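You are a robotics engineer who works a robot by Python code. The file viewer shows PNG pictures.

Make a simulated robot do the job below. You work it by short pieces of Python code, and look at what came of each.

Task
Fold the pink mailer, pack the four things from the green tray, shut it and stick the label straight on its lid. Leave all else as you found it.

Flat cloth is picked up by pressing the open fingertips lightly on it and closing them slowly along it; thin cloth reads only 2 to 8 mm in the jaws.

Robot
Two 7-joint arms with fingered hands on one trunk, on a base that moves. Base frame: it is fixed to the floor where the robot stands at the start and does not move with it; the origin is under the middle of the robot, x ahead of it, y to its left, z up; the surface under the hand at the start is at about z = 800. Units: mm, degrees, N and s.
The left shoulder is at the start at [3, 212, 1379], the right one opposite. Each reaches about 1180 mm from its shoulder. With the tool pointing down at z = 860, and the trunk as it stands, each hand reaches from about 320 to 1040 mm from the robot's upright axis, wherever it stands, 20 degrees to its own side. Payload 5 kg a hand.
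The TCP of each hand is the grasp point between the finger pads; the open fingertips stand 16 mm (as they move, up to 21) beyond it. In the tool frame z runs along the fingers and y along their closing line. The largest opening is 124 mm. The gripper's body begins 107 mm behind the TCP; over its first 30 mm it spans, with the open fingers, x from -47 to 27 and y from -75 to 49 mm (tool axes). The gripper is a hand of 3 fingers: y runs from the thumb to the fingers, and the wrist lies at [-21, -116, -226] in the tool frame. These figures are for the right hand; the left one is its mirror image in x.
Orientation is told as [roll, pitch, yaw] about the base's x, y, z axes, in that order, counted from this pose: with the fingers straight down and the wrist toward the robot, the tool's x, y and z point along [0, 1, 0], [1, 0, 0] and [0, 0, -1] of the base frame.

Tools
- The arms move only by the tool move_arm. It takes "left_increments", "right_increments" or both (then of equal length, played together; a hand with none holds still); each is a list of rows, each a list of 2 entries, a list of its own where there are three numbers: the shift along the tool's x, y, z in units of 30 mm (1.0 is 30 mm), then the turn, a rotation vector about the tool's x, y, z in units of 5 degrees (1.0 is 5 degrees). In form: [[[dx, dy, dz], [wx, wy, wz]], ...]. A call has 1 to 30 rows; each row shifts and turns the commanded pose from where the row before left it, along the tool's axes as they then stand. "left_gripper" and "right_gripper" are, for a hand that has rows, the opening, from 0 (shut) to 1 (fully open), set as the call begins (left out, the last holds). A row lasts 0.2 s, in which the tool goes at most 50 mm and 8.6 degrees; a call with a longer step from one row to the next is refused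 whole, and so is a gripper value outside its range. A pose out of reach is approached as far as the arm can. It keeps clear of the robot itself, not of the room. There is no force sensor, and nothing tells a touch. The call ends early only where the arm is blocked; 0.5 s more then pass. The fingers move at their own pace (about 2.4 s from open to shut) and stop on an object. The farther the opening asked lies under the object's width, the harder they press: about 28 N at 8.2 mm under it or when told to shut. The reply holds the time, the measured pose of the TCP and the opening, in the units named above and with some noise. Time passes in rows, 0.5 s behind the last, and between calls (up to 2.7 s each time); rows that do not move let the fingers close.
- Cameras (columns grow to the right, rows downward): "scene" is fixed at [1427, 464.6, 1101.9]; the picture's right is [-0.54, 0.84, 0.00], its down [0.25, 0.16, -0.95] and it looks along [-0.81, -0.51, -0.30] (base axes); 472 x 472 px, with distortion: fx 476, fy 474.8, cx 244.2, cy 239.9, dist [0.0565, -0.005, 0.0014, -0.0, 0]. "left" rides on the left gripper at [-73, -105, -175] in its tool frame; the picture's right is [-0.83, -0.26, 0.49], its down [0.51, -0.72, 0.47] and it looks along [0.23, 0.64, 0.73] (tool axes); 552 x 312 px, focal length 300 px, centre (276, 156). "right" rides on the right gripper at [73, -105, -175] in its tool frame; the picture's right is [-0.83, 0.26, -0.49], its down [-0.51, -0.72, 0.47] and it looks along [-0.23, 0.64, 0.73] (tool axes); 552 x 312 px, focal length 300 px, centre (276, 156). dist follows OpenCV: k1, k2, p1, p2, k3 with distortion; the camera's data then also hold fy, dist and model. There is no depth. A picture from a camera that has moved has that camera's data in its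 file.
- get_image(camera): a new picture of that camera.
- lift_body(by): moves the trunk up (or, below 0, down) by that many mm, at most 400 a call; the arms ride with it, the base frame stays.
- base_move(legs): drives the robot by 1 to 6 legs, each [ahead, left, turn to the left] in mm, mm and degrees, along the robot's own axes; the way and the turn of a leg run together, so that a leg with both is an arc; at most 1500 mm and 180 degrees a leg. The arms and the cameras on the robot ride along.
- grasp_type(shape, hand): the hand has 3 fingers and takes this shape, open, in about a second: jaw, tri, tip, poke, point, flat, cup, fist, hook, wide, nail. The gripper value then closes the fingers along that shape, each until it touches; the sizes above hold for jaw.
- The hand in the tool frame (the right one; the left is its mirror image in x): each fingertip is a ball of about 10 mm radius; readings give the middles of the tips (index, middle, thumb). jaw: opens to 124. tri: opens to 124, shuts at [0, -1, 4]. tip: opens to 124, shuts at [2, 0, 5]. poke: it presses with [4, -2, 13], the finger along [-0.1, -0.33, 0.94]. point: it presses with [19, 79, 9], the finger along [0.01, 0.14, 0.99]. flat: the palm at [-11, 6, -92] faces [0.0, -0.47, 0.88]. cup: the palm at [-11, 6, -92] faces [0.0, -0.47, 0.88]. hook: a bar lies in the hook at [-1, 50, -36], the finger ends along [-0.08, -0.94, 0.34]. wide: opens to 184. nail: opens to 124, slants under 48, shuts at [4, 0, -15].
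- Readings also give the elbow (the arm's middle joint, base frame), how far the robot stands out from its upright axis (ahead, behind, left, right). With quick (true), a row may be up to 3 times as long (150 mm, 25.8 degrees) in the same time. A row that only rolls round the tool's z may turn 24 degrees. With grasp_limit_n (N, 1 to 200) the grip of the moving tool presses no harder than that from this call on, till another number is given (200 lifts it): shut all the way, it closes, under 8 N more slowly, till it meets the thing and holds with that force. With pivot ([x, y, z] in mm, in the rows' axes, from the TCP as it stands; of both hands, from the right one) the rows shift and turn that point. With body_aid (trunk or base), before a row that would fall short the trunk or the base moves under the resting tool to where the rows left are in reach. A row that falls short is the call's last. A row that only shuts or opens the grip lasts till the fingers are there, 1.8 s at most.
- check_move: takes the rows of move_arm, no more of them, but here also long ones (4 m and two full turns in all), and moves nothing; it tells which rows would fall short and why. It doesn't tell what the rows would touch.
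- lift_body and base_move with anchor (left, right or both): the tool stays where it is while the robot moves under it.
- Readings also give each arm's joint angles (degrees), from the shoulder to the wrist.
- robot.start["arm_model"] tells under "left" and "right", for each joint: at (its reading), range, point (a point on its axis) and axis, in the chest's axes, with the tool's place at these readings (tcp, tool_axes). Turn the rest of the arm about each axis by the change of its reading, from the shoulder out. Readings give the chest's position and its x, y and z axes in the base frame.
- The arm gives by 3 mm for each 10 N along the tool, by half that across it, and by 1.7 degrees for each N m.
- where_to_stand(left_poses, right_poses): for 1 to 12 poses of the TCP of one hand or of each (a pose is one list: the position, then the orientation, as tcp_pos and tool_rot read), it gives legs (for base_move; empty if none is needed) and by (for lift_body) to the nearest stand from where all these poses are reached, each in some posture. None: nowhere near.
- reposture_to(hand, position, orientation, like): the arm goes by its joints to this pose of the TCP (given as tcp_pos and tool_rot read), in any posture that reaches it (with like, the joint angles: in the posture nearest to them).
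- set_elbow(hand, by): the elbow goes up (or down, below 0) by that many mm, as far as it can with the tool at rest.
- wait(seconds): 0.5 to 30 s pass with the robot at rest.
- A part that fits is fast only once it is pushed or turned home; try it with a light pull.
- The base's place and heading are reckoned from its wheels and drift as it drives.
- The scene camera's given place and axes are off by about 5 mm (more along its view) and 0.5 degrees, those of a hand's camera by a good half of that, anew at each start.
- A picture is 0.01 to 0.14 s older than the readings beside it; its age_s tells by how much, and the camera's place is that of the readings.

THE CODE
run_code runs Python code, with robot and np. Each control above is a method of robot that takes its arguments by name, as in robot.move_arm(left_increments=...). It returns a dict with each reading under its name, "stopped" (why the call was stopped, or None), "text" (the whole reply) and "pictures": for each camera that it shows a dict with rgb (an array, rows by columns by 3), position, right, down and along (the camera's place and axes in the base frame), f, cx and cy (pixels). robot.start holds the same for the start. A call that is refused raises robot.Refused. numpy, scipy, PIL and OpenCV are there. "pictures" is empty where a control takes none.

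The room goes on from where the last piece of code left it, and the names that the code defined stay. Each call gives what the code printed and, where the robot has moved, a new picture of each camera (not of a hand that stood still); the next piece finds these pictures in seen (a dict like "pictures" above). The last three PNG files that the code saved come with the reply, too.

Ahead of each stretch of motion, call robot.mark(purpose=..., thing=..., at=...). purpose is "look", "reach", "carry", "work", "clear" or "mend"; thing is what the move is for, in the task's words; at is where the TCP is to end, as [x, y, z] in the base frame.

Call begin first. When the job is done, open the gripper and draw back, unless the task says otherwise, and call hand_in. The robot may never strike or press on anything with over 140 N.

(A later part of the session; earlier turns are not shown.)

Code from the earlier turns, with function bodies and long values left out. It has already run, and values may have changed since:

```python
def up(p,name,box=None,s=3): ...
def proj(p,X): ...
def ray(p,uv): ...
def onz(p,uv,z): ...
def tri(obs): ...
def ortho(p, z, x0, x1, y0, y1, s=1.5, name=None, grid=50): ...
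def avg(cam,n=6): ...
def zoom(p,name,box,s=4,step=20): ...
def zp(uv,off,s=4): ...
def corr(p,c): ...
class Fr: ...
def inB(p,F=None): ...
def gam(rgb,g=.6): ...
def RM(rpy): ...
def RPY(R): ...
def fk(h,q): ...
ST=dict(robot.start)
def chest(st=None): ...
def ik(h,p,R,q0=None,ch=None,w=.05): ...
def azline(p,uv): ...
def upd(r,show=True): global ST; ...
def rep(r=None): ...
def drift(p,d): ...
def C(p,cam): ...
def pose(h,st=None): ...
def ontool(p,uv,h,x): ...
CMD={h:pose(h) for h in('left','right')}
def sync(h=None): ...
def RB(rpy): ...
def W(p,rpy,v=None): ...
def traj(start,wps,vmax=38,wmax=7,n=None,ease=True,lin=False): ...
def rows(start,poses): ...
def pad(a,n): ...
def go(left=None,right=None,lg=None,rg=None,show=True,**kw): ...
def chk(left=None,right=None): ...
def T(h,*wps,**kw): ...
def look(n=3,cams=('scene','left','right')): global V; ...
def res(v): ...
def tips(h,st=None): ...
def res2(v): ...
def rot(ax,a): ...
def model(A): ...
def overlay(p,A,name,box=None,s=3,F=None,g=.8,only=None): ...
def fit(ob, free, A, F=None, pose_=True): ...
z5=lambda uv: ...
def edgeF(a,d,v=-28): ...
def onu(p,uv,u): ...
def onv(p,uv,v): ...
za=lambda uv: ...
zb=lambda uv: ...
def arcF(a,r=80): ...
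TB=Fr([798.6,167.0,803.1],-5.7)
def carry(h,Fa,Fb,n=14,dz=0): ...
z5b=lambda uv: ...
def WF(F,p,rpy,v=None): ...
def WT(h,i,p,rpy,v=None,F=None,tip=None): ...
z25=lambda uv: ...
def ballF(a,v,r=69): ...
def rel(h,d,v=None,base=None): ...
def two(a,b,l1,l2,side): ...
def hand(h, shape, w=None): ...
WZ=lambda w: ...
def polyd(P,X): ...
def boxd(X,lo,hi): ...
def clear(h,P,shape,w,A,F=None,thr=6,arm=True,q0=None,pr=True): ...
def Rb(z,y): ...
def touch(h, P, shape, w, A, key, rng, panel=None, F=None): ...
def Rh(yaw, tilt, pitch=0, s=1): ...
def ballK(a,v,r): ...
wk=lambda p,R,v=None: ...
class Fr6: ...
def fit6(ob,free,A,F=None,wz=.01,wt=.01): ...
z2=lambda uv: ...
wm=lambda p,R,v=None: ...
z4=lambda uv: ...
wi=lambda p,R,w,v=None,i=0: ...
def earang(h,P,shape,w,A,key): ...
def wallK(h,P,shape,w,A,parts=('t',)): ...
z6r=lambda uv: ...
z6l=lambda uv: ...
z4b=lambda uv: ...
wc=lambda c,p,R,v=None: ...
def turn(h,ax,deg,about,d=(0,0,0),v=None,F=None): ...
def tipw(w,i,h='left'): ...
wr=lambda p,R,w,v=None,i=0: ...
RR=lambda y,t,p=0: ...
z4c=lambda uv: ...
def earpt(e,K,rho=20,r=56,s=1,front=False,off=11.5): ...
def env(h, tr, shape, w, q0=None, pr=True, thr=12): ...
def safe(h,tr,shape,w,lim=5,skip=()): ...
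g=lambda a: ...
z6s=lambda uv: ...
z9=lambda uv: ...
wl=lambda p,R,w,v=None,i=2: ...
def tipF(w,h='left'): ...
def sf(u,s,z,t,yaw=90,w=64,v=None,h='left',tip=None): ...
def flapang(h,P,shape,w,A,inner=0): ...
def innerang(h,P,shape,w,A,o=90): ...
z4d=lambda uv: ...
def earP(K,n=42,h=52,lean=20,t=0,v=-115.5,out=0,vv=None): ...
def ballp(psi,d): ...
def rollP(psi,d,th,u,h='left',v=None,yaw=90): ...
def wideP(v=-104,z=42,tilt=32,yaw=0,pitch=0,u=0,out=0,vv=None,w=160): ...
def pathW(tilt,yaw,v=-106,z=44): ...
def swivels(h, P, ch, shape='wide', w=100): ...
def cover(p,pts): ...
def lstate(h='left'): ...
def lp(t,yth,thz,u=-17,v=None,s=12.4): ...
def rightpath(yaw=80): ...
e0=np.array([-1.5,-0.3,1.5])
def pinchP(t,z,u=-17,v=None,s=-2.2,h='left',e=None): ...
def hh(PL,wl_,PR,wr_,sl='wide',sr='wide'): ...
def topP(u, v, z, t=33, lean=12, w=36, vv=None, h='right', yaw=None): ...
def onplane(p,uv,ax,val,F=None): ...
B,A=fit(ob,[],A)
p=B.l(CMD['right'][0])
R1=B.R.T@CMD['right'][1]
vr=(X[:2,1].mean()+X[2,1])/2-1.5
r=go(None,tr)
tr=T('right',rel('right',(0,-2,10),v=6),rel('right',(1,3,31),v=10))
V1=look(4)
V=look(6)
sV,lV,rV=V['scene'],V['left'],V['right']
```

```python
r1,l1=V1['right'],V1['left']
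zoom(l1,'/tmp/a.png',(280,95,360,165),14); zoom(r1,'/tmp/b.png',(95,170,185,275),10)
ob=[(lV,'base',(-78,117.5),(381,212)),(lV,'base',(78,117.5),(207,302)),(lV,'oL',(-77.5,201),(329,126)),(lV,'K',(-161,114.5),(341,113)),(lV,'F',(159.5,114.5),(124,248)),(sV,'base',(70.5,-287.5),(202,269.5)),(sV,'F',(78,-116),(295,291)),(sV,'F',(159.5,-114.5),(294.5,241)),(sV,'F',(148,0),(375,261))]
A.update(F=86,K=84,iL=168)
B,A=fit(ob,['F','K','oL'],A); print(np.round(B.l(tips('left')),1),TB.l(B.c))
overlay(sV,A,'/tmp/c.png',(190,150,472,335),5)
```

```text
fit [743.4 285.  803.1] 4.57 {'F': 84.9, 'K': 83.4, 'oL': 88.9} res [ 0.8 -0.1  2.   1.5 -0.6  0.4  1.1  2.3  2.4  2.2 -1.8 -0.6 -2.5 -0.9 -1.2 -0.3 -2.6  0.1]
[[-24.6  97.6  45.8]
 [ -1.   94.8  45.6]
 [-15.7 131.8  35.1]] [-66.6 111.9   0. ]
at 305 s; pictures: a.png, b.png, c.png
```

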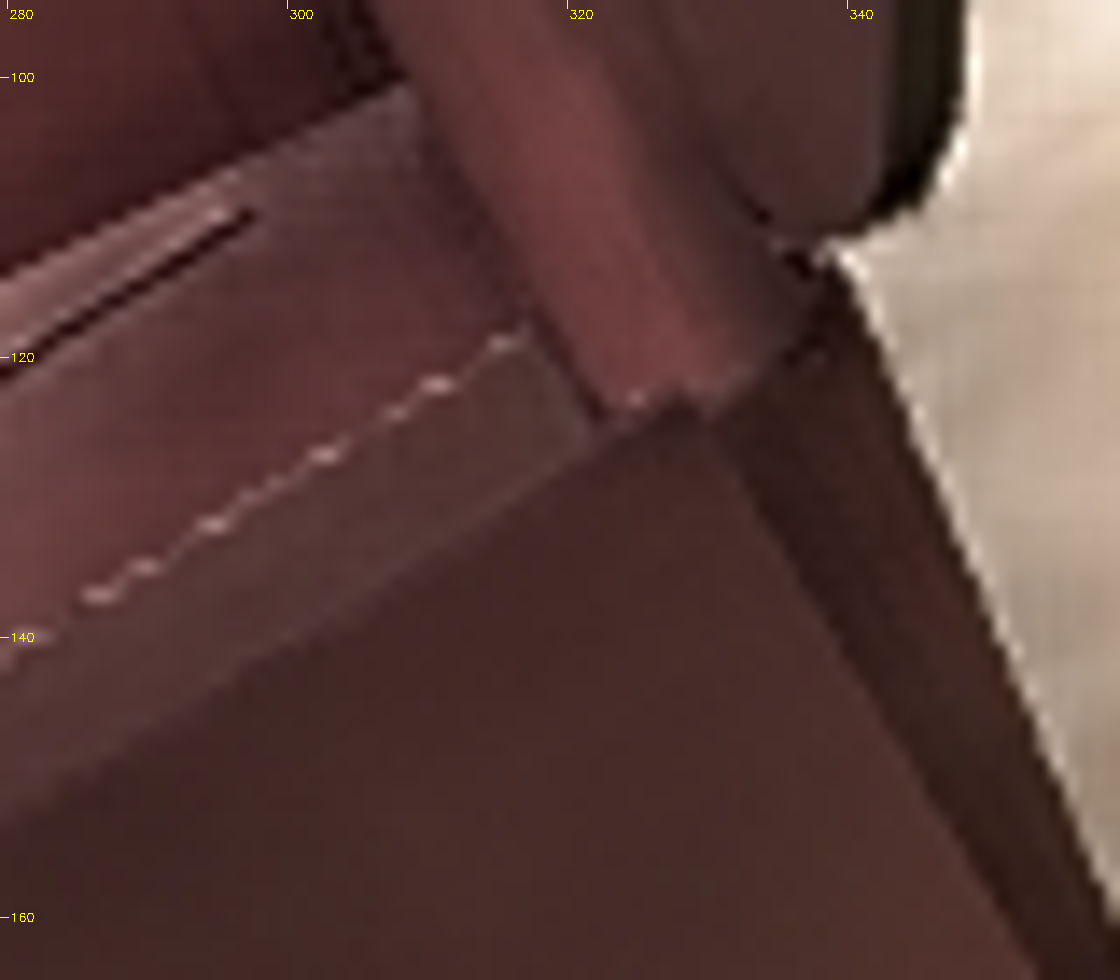

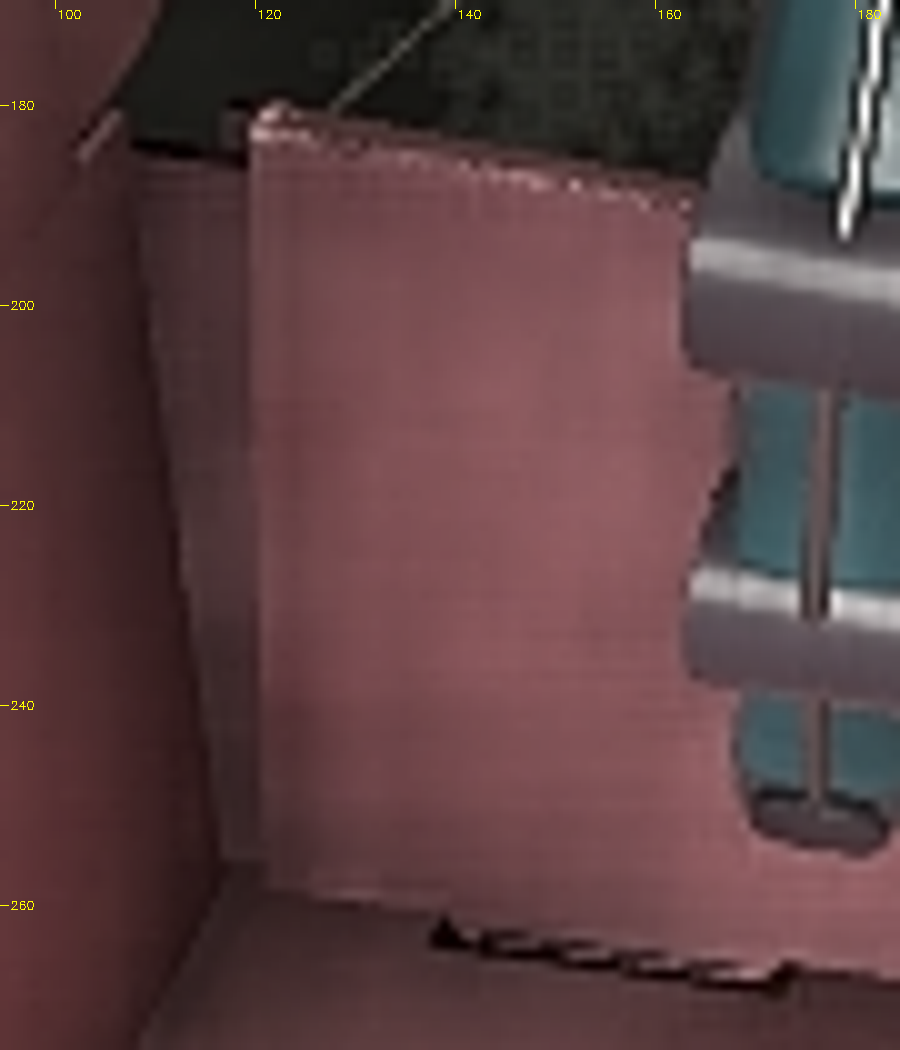

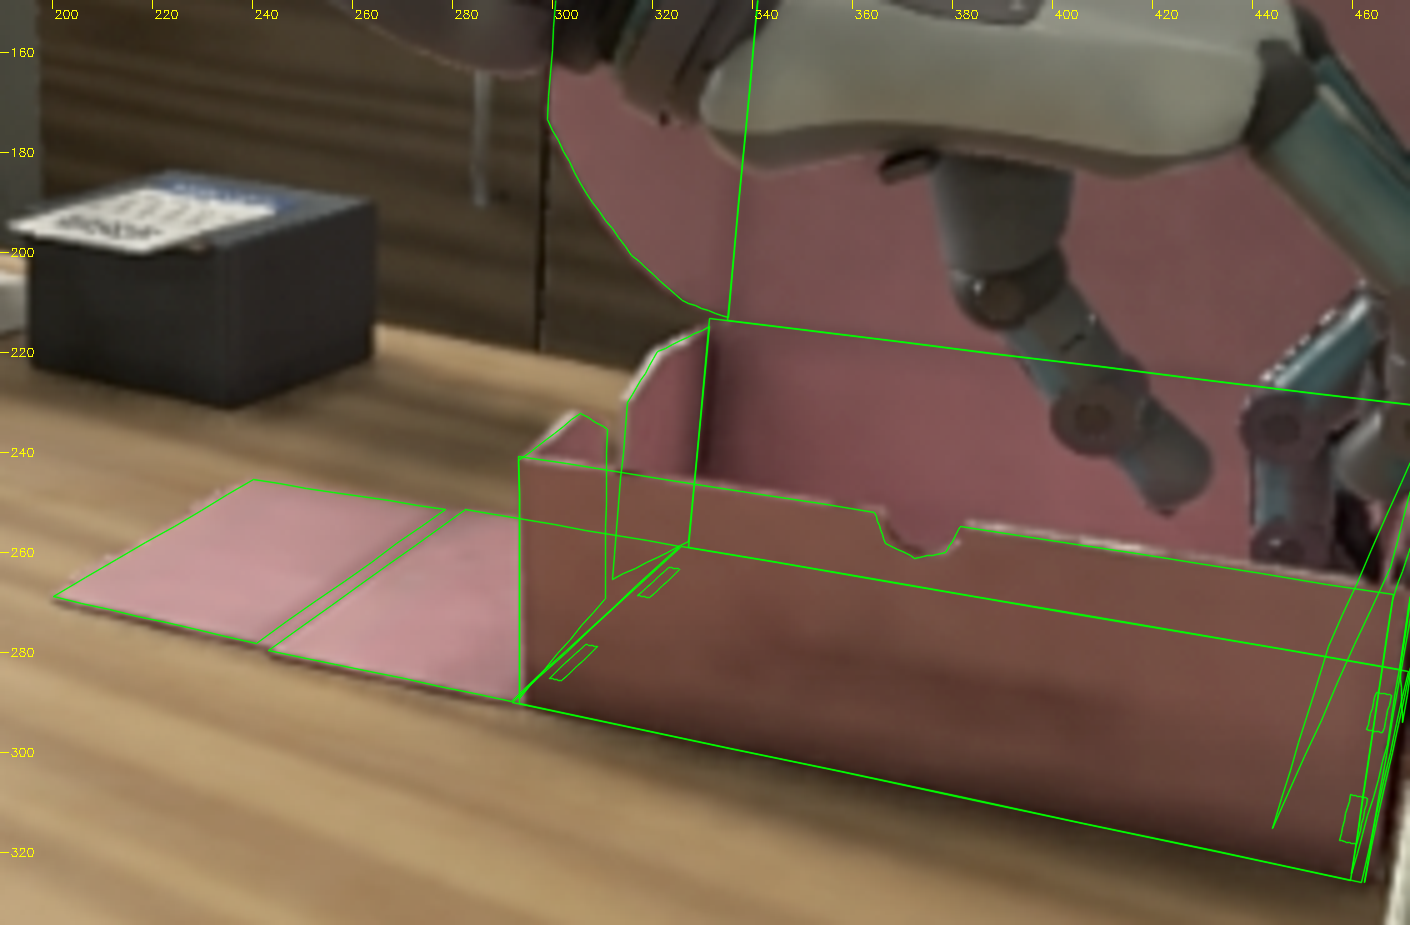

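```python
trL=T('left',rel('left',(0,-12,0),v=3))
Bold=B; B=Fr(B.w([0,-12,0]),B.yaw)
p=B.l(CMD['right'][0]); R1=B.R.T@CMD['right'][1]
trR=T('right',W(p+[4,-22,30],R1,22),W((50,-70,150),[22,-14,62],38),W((22,-165,118),[38,-5,20],34),wideP(v=-104,z=42,tilt=39,yaw=-3,u=2,out=42,vv=24))
for k,P in enumerate(trR): print(k,np.round(B.l(P[0])),end=' '); clear('right',P,'wide',min(184,36+15*max(0,k-3)),A,thr=7,arm=False)
env('right',trR,'wide',184)
```

```text
0 [ 47.  87. 117.]     
1 [ 49.  73. 134.]     
2 [ 50.  49. 141.]     
3 [ 51.   8. 146.]     
4 [ 51. -37. 149.]     
5 [ 50. -70. 150.]     
6 [ 48. -92. 149.]     
7 [  44. -113.  146.]     
8 [  39. -132.  142.]     
9 [  34. -148.  136.]     
10 [  29. -159.  129.]     
11 [  24. -165.  121.]     
12 [  19. -163.  111.]     
13 [  13. -153.   94.]     
14 [   7. -136.   73.]     
15 [   4. -126.   62.]     
right {'card': (32, 'forearm', 13)} q [47, 59, -69, 87, 135, -24, -17]
at 305 s; pictures: none, as the robot has not moved
```

```python
import inspect
look(3)
zoom(V['scene'],'a.png',(272,200,472,400),5)
zoom(V['left'],'b.png',(0,0,552,312),2)
zoom(V['right'],'c.png',(0,0,552,312),2)
print(B.c,B.yaw,Bold.c,Bold.yaw,A)
print(len(trL),len(trR))
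for a,b in zip(pad(list(trL),len(trR)),trR): print(np.round(Bold.l(a[0]),1),np.round(Bold.l(b[0]),1),np.round(RPY(Bold.R.T@b[1]),1))
print(e0)
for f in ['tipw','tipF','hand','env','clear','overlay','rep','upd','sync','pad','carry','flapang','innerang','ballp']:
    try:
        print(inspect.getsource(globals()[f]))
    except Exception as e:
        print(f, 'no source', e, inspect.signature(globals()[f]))
```

```text
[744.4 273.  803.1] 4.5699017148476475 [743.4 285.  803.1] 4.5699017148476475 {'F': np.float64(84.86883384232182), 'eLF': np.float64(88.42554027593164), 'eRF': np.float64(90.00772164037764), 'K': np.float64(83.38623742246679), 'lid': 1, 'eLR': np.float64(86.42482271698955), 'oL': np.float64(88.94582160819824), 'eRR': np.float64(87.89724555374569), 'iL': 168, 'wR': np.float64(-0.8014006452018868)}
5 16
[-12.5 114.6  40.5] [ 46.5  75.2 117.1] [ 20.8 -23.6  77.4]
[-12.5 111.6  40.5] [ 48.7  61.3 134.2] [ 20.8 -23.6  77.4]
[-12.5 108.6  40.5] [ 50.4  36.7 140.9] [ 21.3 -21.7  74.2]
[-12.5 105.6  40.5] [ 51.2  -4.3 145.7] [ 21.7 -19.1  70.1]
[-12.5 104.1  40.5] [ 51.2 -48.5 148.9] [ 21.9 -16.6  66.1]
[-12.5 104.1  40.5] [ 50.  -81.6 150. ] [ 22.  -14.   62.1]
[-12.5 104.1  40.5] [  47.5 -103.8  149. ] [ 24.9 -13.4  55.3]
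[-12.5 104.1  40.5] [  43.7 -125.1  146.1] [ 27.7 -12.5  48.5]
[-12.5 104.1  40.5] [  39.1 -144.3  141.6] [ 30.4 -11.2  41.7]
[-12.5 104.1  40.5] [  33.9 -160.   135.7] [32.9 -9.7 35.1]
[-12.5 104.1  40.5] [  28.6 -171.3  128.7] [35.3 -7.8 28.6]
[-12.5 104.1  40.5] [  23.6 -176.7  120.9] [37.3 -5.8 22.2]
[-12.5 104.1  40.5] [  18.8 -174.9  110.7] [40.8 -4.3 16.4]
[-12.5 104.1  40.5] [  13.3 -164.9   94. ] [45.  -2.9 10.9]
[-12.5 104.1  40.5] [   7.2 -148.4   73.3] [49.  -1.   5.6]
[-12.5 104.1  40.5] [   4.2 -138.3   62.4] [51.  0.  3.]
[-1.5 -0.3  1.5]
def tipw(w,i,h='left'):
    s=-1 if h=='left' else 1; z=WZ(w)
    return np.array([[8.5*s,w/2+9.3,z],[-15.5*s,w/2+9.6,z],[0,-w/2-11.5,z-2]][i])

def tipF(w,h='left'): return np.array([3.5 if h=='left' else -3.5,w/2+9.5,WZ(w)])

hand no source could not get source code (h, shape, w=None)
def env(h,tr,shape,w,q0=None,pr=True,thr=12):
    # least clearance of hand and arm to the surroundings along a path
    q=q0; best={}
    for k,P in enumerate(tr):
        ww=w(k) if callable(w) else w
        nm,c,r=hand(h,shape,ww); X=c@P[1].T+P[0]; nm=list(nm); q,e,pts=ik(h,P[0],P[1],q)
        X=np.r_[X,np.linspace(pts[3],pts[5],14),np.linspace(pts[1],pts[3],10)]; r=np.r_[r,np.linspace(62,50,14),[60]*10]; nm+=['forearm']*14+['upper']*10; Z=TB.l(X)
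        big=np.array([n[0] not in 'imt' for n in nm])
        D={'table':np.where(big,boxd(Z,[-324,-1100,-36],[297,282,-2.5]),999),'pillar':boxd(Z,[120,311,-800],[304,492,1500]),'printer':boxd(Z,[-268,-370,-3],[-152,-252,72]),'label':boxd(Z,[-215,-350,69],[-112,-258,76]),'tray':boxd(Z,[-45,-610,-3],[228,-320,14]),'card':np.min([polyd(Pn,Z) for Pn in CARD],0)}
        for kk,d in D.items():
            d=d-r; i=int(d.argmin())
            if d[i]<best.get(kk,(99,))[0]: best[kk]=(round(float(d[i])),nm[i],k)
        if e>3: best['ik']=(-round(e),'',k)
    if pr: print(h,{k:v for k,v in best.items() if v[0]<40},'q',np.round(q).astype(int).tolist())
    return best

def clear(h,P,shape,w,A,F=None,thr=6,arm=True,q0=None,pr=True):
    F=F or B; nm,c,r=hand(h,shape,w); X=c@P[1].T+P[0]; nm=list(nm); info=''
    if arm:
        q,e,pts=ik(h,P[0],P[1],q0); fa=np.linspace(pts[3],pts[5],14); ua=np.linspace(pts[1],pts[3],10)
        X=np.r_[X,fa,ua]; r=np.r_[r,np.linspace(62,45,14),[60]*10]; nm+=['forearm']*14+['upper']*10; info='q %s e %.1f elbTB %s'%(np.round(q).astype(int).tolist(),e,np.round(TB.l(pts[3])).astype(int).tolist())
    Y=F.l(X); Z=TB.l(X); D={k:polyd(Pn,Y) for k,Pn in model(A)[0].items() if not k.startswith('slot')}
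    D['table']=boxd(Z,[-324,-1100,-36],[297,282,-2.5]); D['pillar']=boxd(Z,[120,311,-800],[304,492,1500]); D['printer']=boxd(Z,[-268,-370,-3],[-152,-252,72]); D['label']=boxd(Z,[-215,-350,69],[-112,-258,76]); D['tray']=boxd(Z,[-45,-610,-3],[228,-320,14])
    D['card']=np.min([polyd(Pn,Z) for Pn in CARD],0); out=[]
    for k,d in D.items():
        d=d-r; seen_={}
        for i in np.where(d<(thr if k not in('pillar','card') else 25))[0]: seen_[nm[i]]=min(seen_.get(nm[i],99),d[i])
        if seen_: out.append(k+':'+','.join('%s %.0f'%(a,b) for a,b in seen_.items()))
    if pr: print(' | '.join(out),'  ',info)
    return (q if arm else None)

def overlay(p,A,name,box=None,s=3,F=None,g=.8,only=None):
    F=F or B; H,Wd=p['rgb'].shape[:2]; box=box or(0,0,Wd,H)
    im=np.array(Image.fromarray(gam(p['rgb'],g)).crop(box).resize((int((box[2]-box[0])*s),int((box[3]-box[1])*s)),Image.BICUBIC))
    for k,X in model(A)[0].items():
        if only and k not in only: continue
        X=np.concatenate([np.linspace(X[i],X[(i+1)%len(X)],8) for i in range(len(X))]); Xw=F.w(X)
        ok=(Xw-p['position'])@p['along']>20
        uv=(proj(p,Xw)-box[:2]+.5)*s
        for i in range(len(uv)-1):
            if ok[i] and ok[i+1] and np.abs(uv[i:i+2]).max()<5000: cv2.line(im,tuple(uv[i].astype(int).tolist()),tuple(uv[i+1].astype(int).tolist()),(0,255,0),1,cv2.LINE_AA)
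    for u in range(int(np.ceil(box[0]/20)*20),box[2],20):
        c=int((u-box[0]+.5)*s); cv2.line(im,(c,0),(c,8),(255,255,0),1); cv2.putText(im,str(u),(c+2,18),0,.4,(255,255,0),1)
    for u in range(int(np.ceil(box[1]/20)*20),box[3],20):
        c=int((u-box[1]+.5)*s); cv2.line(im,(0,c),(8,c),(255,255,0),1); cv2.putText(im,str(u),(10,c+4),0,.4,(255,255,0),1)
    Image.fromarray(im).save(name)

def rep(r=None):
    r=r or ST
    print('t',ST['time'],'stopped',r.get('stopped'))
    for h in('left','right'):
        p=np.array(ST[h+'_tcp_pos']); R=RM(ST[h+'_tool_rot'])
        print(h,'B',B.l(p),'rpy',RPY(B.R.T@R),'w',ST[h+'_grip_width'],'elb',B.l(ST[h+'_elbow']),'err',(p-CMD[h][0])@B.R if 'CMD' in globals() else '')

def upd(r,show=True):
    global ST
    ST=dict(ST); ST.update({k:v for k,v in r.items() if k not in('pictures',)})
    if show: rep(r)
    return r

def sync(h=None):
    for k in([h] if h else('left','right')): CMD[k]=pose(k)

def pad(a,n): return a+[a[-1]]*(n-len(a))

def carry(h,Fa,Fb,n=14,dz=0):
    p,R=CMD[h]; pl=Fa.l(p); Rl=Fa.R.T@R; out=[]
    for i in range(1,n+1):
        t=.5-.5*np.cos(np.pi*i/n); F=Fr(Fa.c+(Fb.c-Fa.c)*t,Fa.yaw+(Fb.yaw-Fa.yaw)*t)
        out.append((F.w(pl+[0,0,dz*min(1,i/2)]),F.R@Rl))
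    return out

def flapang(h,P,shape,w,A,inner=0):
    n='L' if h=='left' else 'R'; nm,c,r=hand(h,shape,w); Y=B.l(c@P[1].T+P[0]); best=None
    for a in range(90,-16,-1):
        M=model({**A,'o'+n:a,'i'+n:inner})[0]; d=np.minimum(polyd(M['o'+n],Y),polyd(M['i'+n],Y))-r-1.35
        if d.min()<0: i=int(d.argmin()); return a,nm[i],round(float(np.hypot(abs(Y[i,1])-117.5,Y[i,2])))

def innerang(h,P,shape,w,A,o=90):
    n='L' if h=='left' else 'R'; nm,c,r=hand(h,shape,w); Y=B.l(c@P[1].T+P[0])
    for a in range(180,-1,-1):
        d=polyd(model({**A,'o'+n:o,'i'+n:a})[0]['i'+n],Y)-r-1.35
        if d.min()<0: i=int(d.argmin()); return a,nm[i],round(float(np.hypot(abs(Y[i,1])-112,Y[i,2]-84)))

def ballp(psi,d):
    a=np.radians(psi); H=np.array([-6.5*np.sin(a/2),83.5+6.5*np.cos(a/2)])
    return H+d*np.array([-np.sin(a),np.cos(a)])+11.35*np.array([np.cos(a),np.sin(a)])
at 305 s; pictures: a.png, b.png, c.png
```

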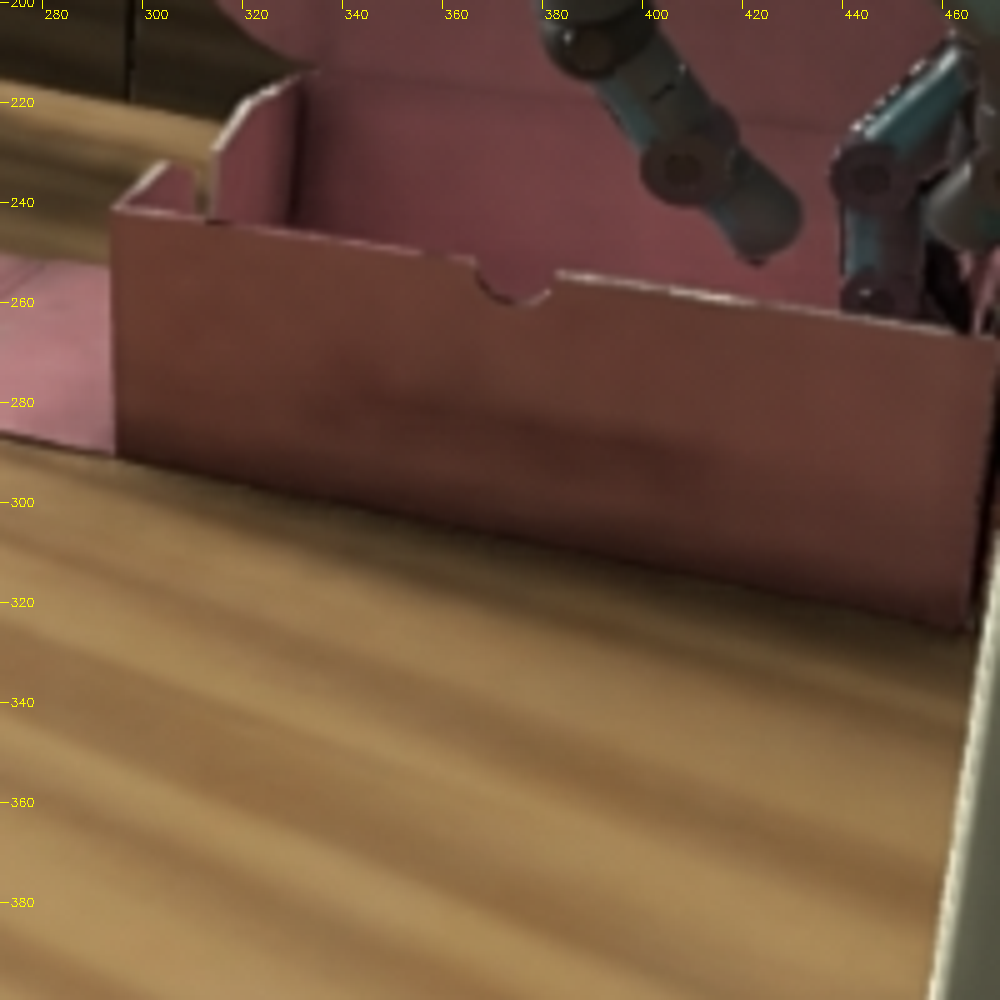

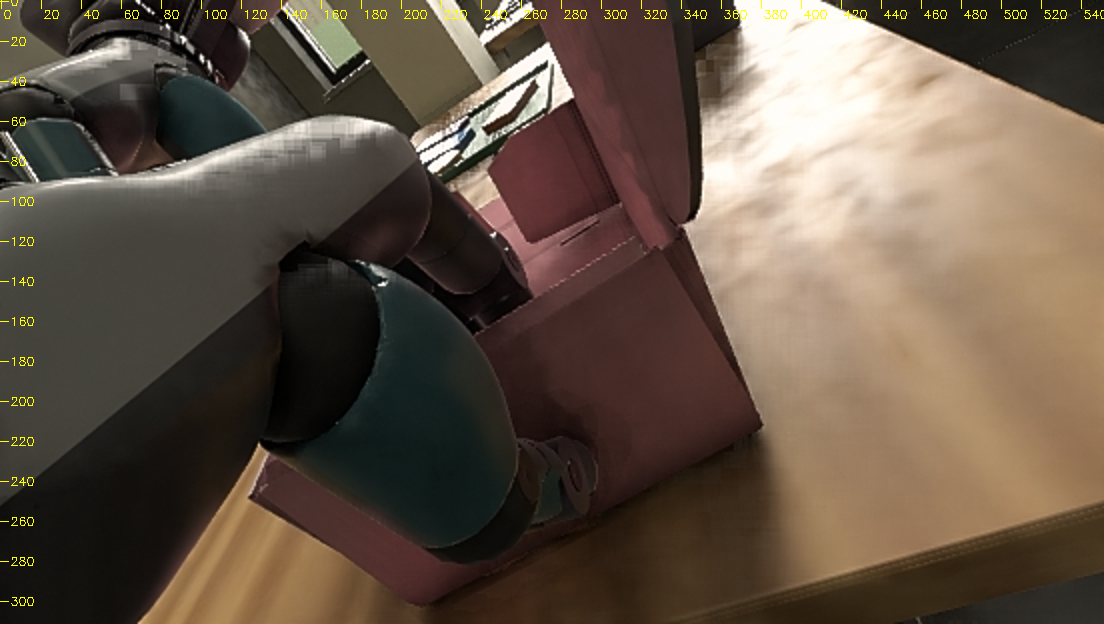

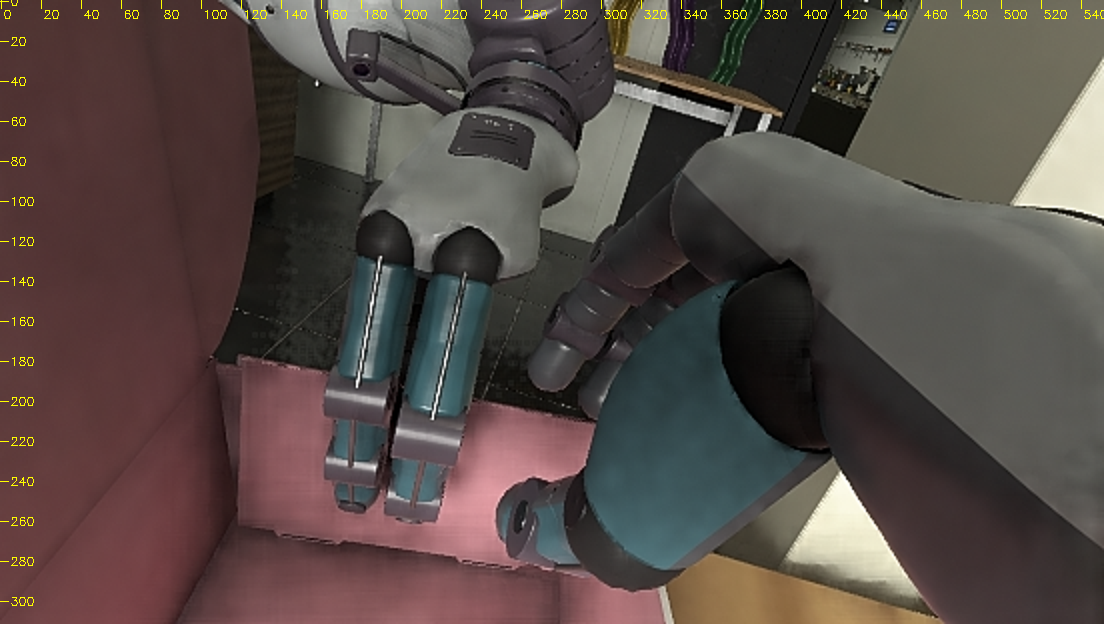

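```python
wf=lambda k:min(184,36+(k+.5)*0.2*60)
trLp=pad(list(trL),len(trR))
q=None
for k,(a,b) in enumerate(zip(trLp,trR)):
    Fk=Fr(Bold.c+(B.c-Bold.c)*min(1,(k+1)/5),B.yaw)
    print(k,round(wf(k)),hh(a,20,b,wf(k)),end=' ')
    q=clear('right',b,'wide',wf(k),A,F=Fk,thr=6,q0=q)
```

```text
0 42 (7, np.str_('palm'), np.str_('i2'))     q [62, 31, -67, 67, 127, -67, -68] e 0.0 elbTB [-307, -233, 342]
1 54 (12, np.str_('palm'), np.str_('i3'))     q [62, 32, -67, 67, 127, -68, -67] e 0.0 elbTB [-307, -243, 350]
2 66 (27, np.str_('palm'), np.str_('i3'))     q [63, 35, -67, 69, 127, -67, -64] e 0.0 elbTB [-312, -263, 359]
3 78 (58, np.str_('palm'), np.str_('i3'))     q [63, 39, -67, 71, 126, -66, -61] e 0.0 elbTB [-323, -290, 371]
4 90 (88, np.str_('m1'), np.str_('i3'))     q [64, 43, -67, 72, 125, -65, -58] e 0.0 elbTB [-334, -316, 383]
5 102 (110, np.str_('m1'), np.str_('i3'))     q [64, 45, -68, 73, 124, -64, -55] e 0.0 elbTB [-345, -336, 393]
6 114 (129, np.str_('m1'), np.str_('i3'))     q [63, 48, -67, 74, 125, -61, -51] e 0.0 elbTB [-359, -353, 395]
7 126 (148, np.str_('m1'), np.str_('i3'))     q [61, 51, -67, 75, 126, -58, -47] e 0.0 elbTB [-374, -370, 397]
8 138 (169, np.str_('m1'), np.str_('i3'))     q [60, 53, -67, 77, 127, -54, -43] e 0.0 elbTB [-390, -385, 400]
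9 150 (189, np.str_('m1'), np.str_('i3'))     q [59, 55, -67, 78, 128, -50, -38] e 0.0 elbTB [-404, -399, 403]
10 162 (207, np.str_('m1'), np.str_('i3'))     q [58, 58, -68, 80, 128, -46, -33] e 0.0 elbTB [-418, -411, 407]
11 174 (221, np.str_('m1'), np.str_('i3'))     q [57, 59, -69, 82, 128, -41, -27] e 0.0 elbTB [-430, -421, 411]
12 184 (230, np.str_('m1'), np.str_('i3'))     q [55, 60, -70, 84, 129, -37, -23] e 0.0 elbTB [-440, -426, 408]
13 184 (227, np.str_('m1'), np.str_('i3'))     q [52, 60, -69, 85, 132, -32, -20] e 0.0 elbTB [-448, -428, 398]
14 184 (218, np.str_('m1'), np.str_('i3'))     q [49, 60, -69, 86, 134, -27, -18] e 0.0 elbTB [-456, -426, 385]
15 184 (213, np.str_('m1'), np.str_('i3'))     q [47, 59, -69, 87, 135, -24, -17] e 0.0 elbTB [-459, -424, 378]
at 305 s; pictures: none, as the robot has not moved
```

```python
robot.mark(purpose='reach',thing='pink mailer: front and back walls',at=list(map(float,trR[-1][0])))
r=go(trL,trR,rg=1.0)
lstate()
look(3)
overlay(V['scene'],A,'a.png',(232,160,472,400),4)
overlay(V['left'],A,'b.png',None,2)
overlay(V['right'],A,'c.png',None,2)
```

```text
t 308.9 stopped None
left B [-14.2 117.3  43.8] rpy [ -1.1 -20.1 -91.6] w 18.0 elb [-333.9  568.6  222.1] err [-1.7  1.2  3.3]
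right B [   4.4 -124.5   62. ] rpy [51.  -0.1  2.9] w 183.7 elb [-482.  -443.8  378. ] err [ 0.2  1.7 -0.4]
psi 175 d 39 thumb [-13.9 133.5  33.3] ball [-11.3  96.5  45.7] tips y [20.3, 20.0, -18.8]
at 309 s; pictures: scene, right, left, a.png, b.png, c.png
```

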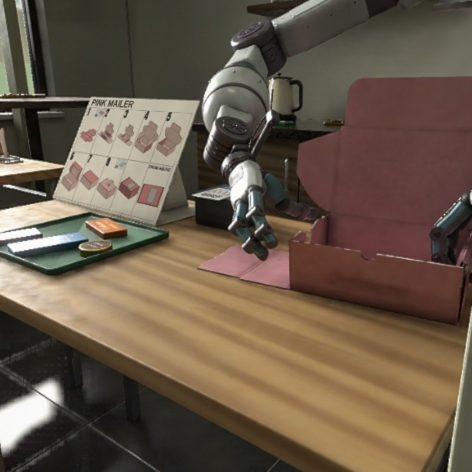

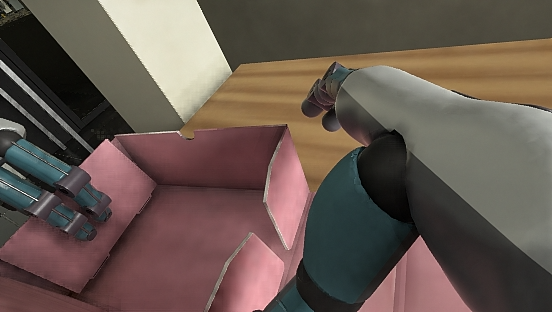

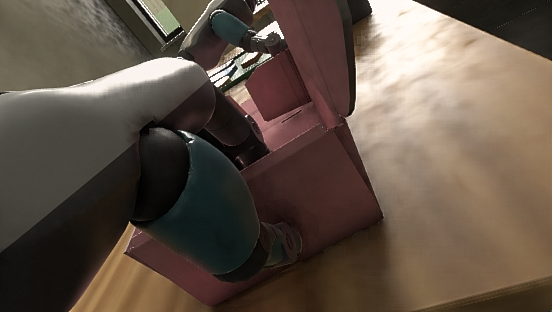

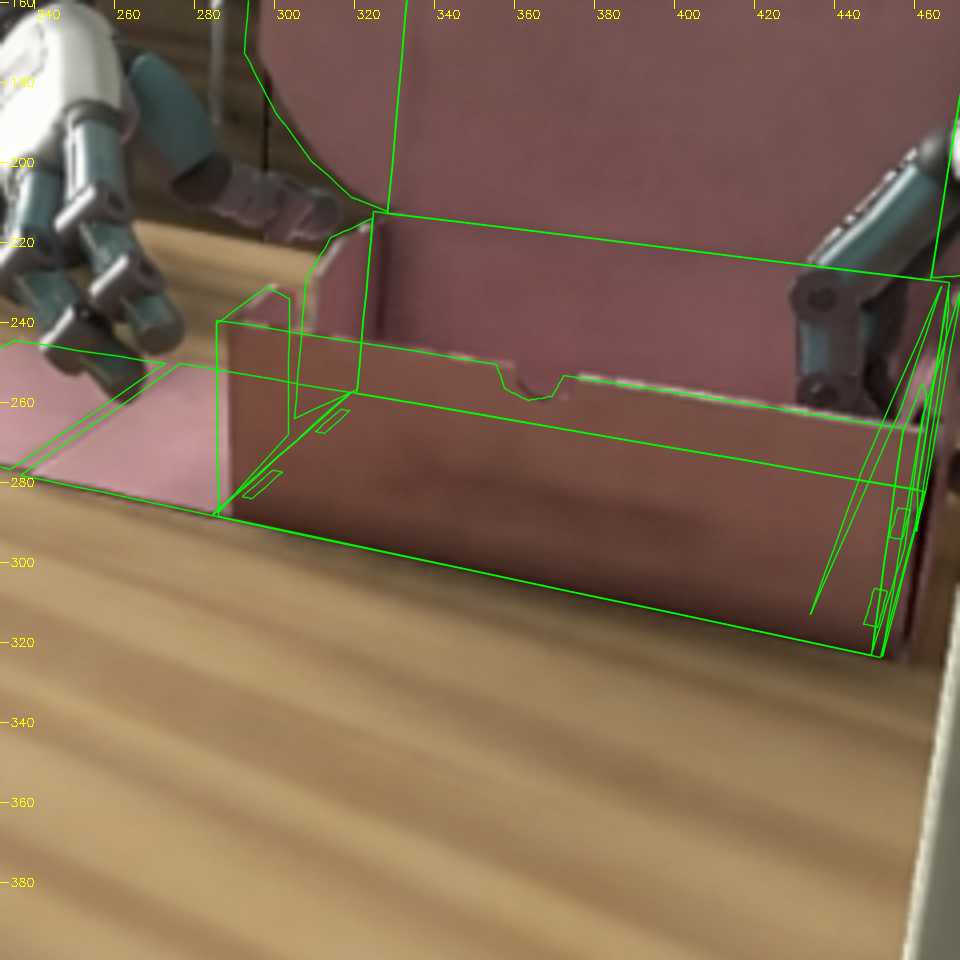

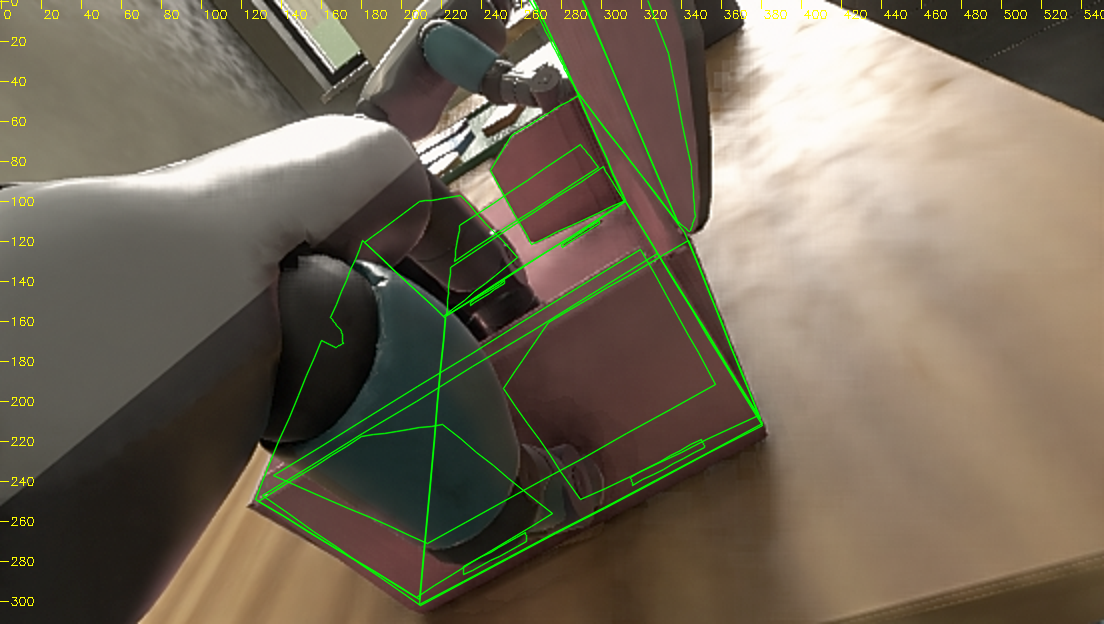

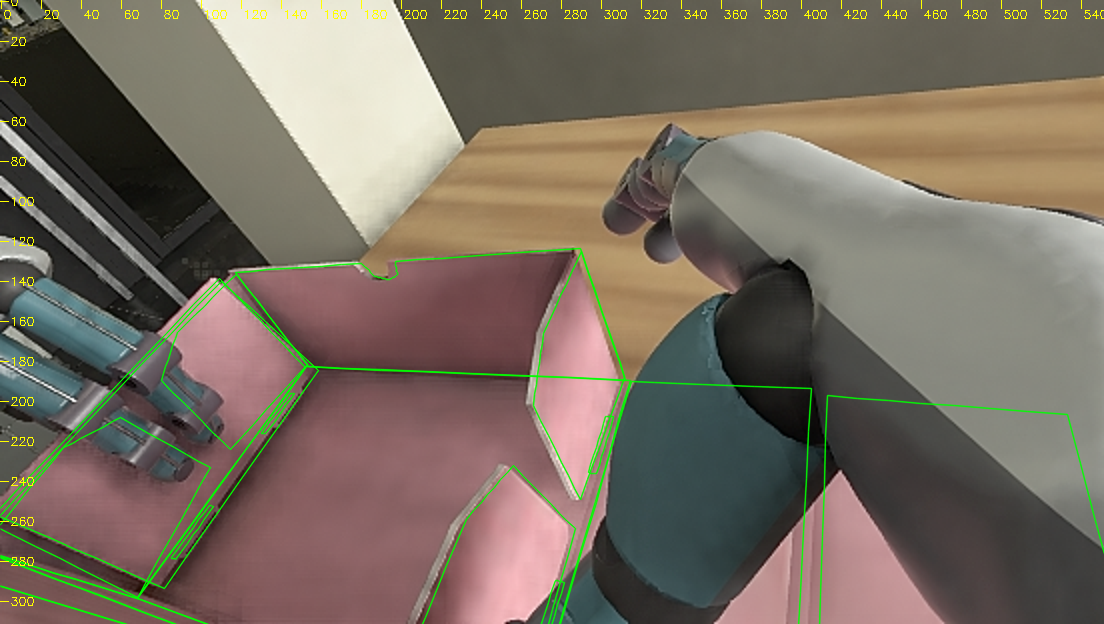

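```python
sV,lV,rV=V['scene'],V['left'],V['right']
ob=[(sV,'F',(159.5,-114.5),(289,241)),(sV,'F',(78,-114.5),(289.5,288.3)),(sV,'F',(78,114.5),(457,323.5)),(sV,'F',(148,0),(366,259)),
    (rV,'F',(159.5,-114.5),(288,124.5)),(rV,'F',(159.5,114.5),(115,135)),(rV,'F',(148,0),(188,138.5)),(lV,'K',(-78,114.5),(383,216)),(lV,'K',(-161,114.5),(347,118)),(sV,'K',(-161,-114.5),(327,213))]
B,A=fit(ob,['F','K'],A)
print(TB.l(B.c),B.yaw-TB.yaw)
lstate()
for out,tl in((18,36),(0,35)):
    P=wideP(v=-104,z=39,tilt=tl,yaw=-3,u=2,out=out)
    clear('right',P,'wide',184,A,thr=8)
    print(np.round([B.l(P[0]+P[1]@tipw(184,i,'right')) for i in range(3)],1))
    print(np.round([B.l(P[0]+P[1]@tipw(160,i,'right')) for i in range(3)],1))
```

```text
fit [743.6 278.5 803.1] 4.39 {'F': 83.8, 'K': 82.5} res [-0.2 -0.7  0.   1.  -3.1  0.8  1.2  1.6 -3.7 -0.7  0.1  0.   2.5  0.6 -0.2 -1.7  0.   0.4  1.4 -0.4]
[-65.8 105.5   0. ] 10.09066784307256
psi 167 d 42 thumb [-14.  127.9  33.3] ball [-11.2  90.9  45.7] tips y [20.3, 20.0, -18.8]
K:t3 7 | eRR:t3 7    q [44, 56, -67, 85, 138, -24, -20] e 0.0 elbTB [-461, -410, 353]
[[ 105.  -113.8   62.7]
 [ 106.  -127.9   43.3]
 [ -99.2 -131.1   57. ]]
[[  92.6 -107.    57.3]
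 [  93.6 -121.1   37.9]
 [ -87.6 -123.1   51.6]]
F:i2 6,i3 8 | K:t2 3,t3 -4 | eRF:i2 6,i3 8 | eRR:t2 1,t3 -4 | wR:t1 7,cam 4    q [42, 55, -66, 84, 139, -24, -21] e 0.0 elbTB [-460, -402, 341]
[[ 104.2  -99.5   52.1]
 [ 105.2 -113.2   32.4]
 [ -99.9 -116.7   46.3]]
[[  91.9  -92.6   46.8]
 [  92.9 -106.3   27.2]
 [ -88.4 -108.6   41. ]]
at 309 s; pictures: none, as the robot has not moved
```

```python
tr=T('right',wideP(v=-104,z=39,tilt=36,yaw=-3,u=0,out=18,vv=16),wideP(v=-104,z=39,tilt=35,yaw=-3,u=0,out=0,vv=10))
safe('right',tr,'wide',184)
print(len(tr))
robot.mark(purpose='work',thing='pink mailer: front and back walls',at=list(map(float,tr[-1][0])))
r=go(None,tr,rg=1.0,show=False)
r=go(None,[tr[-1]]*20,rg=152/184,grasp_limit_n=15)
print(B.l(tips('right')))
look(3)
overlay(V['scene'],A,'a.png',(232,160,472,400),4)
overlay(V['right'],A,'c.png',None,2)
```

```text
right {'printer': (30, 'wrist', 4), 'label': (23, 'wrist', 4), 'card': (39, 'forearm', 0)} q [42, 55, -66, 85, 139, -23, -21]
5
t 314.6 stopped None
left B [-15.3 111.6  43.2] rpy [ -1.1 -20.1 -91.4] w 19.9 elb [-337.6  563.4  222.3] err [-2.8  1.1  2.7]
right B [ -1.  -95.5  33.6] rpy [54.6  0.   3.5] w 167.7 elb [-481.  -432.8  341.1] err [-1.5 -2.2 -0.1]
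[[  93.5  -95.3   47.4]
 [  87.7 -103.8   25.8]
 [ -93.  -110.3   40.7]]
at 315 s; pictures: scene, right, a.png, c.png
```

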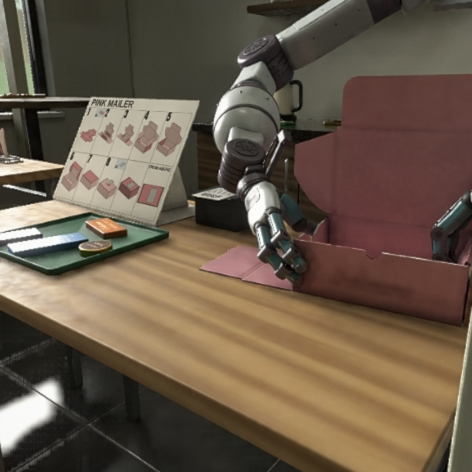

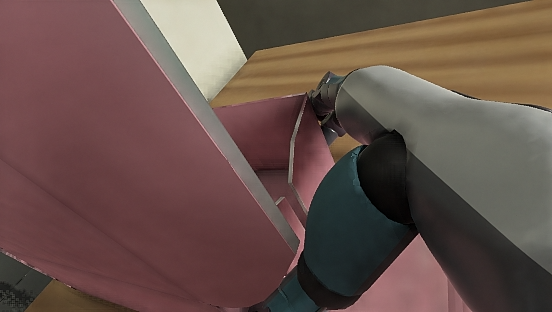

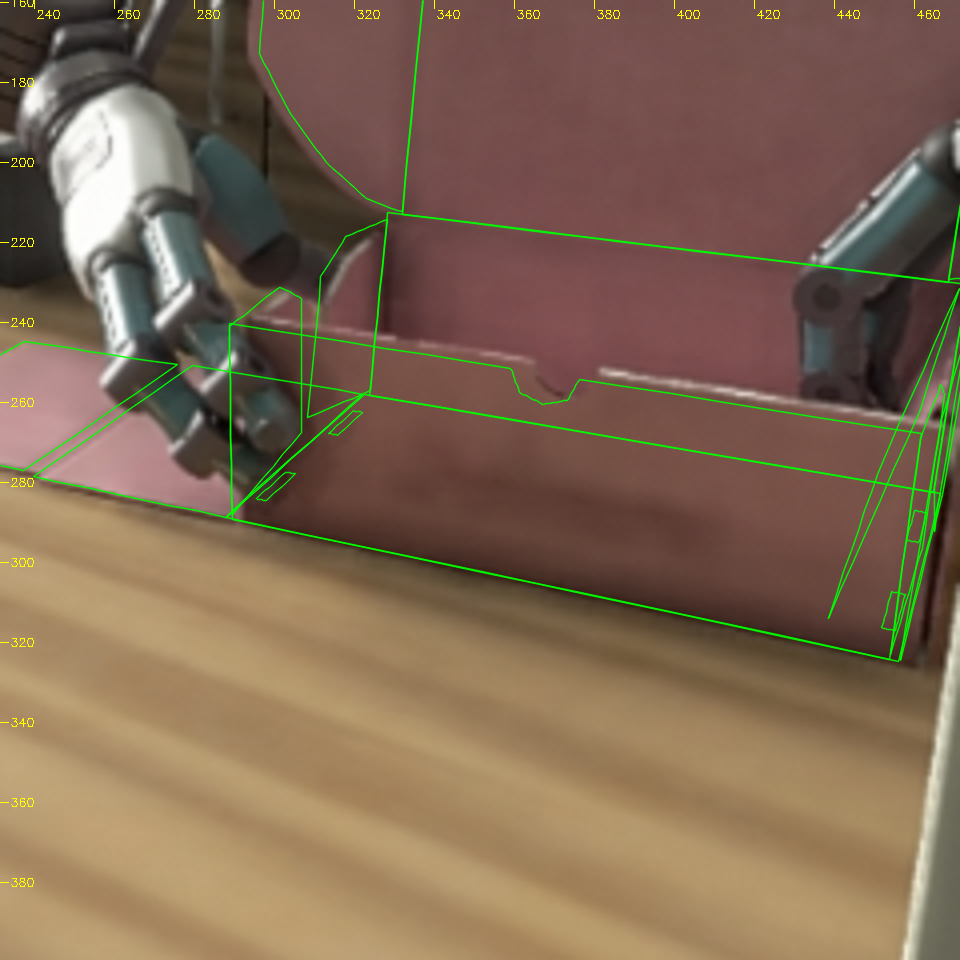

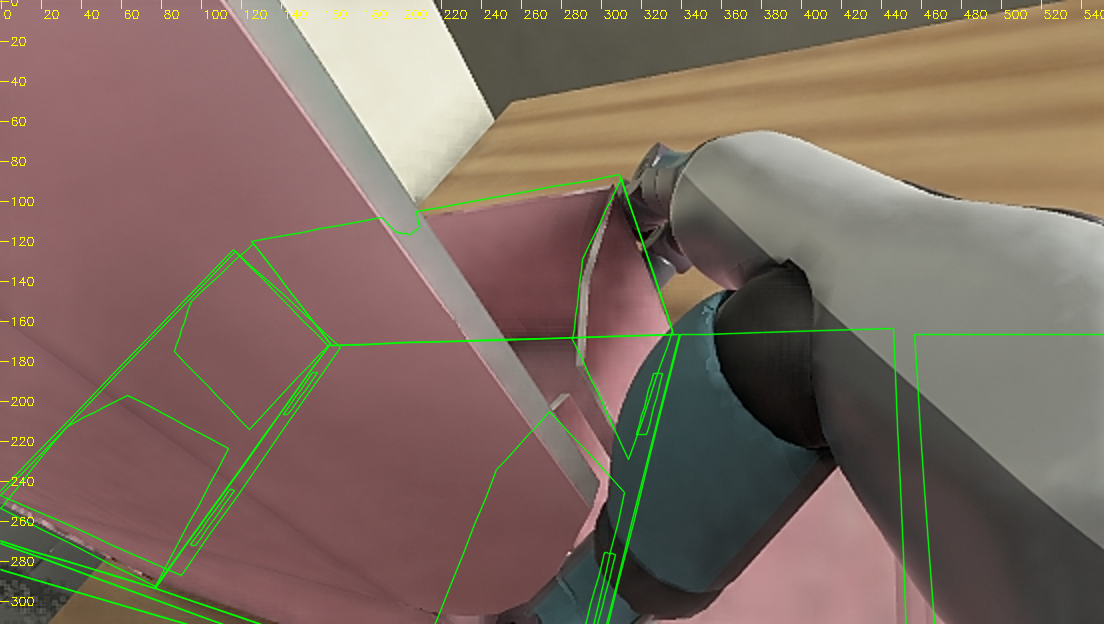

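```python
sV,lV,rV=V['scene'],V['left'],V['right']
zoom(sV,'a.png',(412,220,472,330),9,10)
zoom(gam(lV['rgb'],.7),'b.png',(200,60,420,300),4)
zoom(sV,'c.png',(280,200,400,300),8,10)
lstate()
```

```text
psi 168 d 43 thumb [-15.1 130.3  31.1] ball [-12.3  90.8  45.1] tips y [20.3, 20.0, -21.7]
at 315 s; pictures: a.png, b.png, c.png
```

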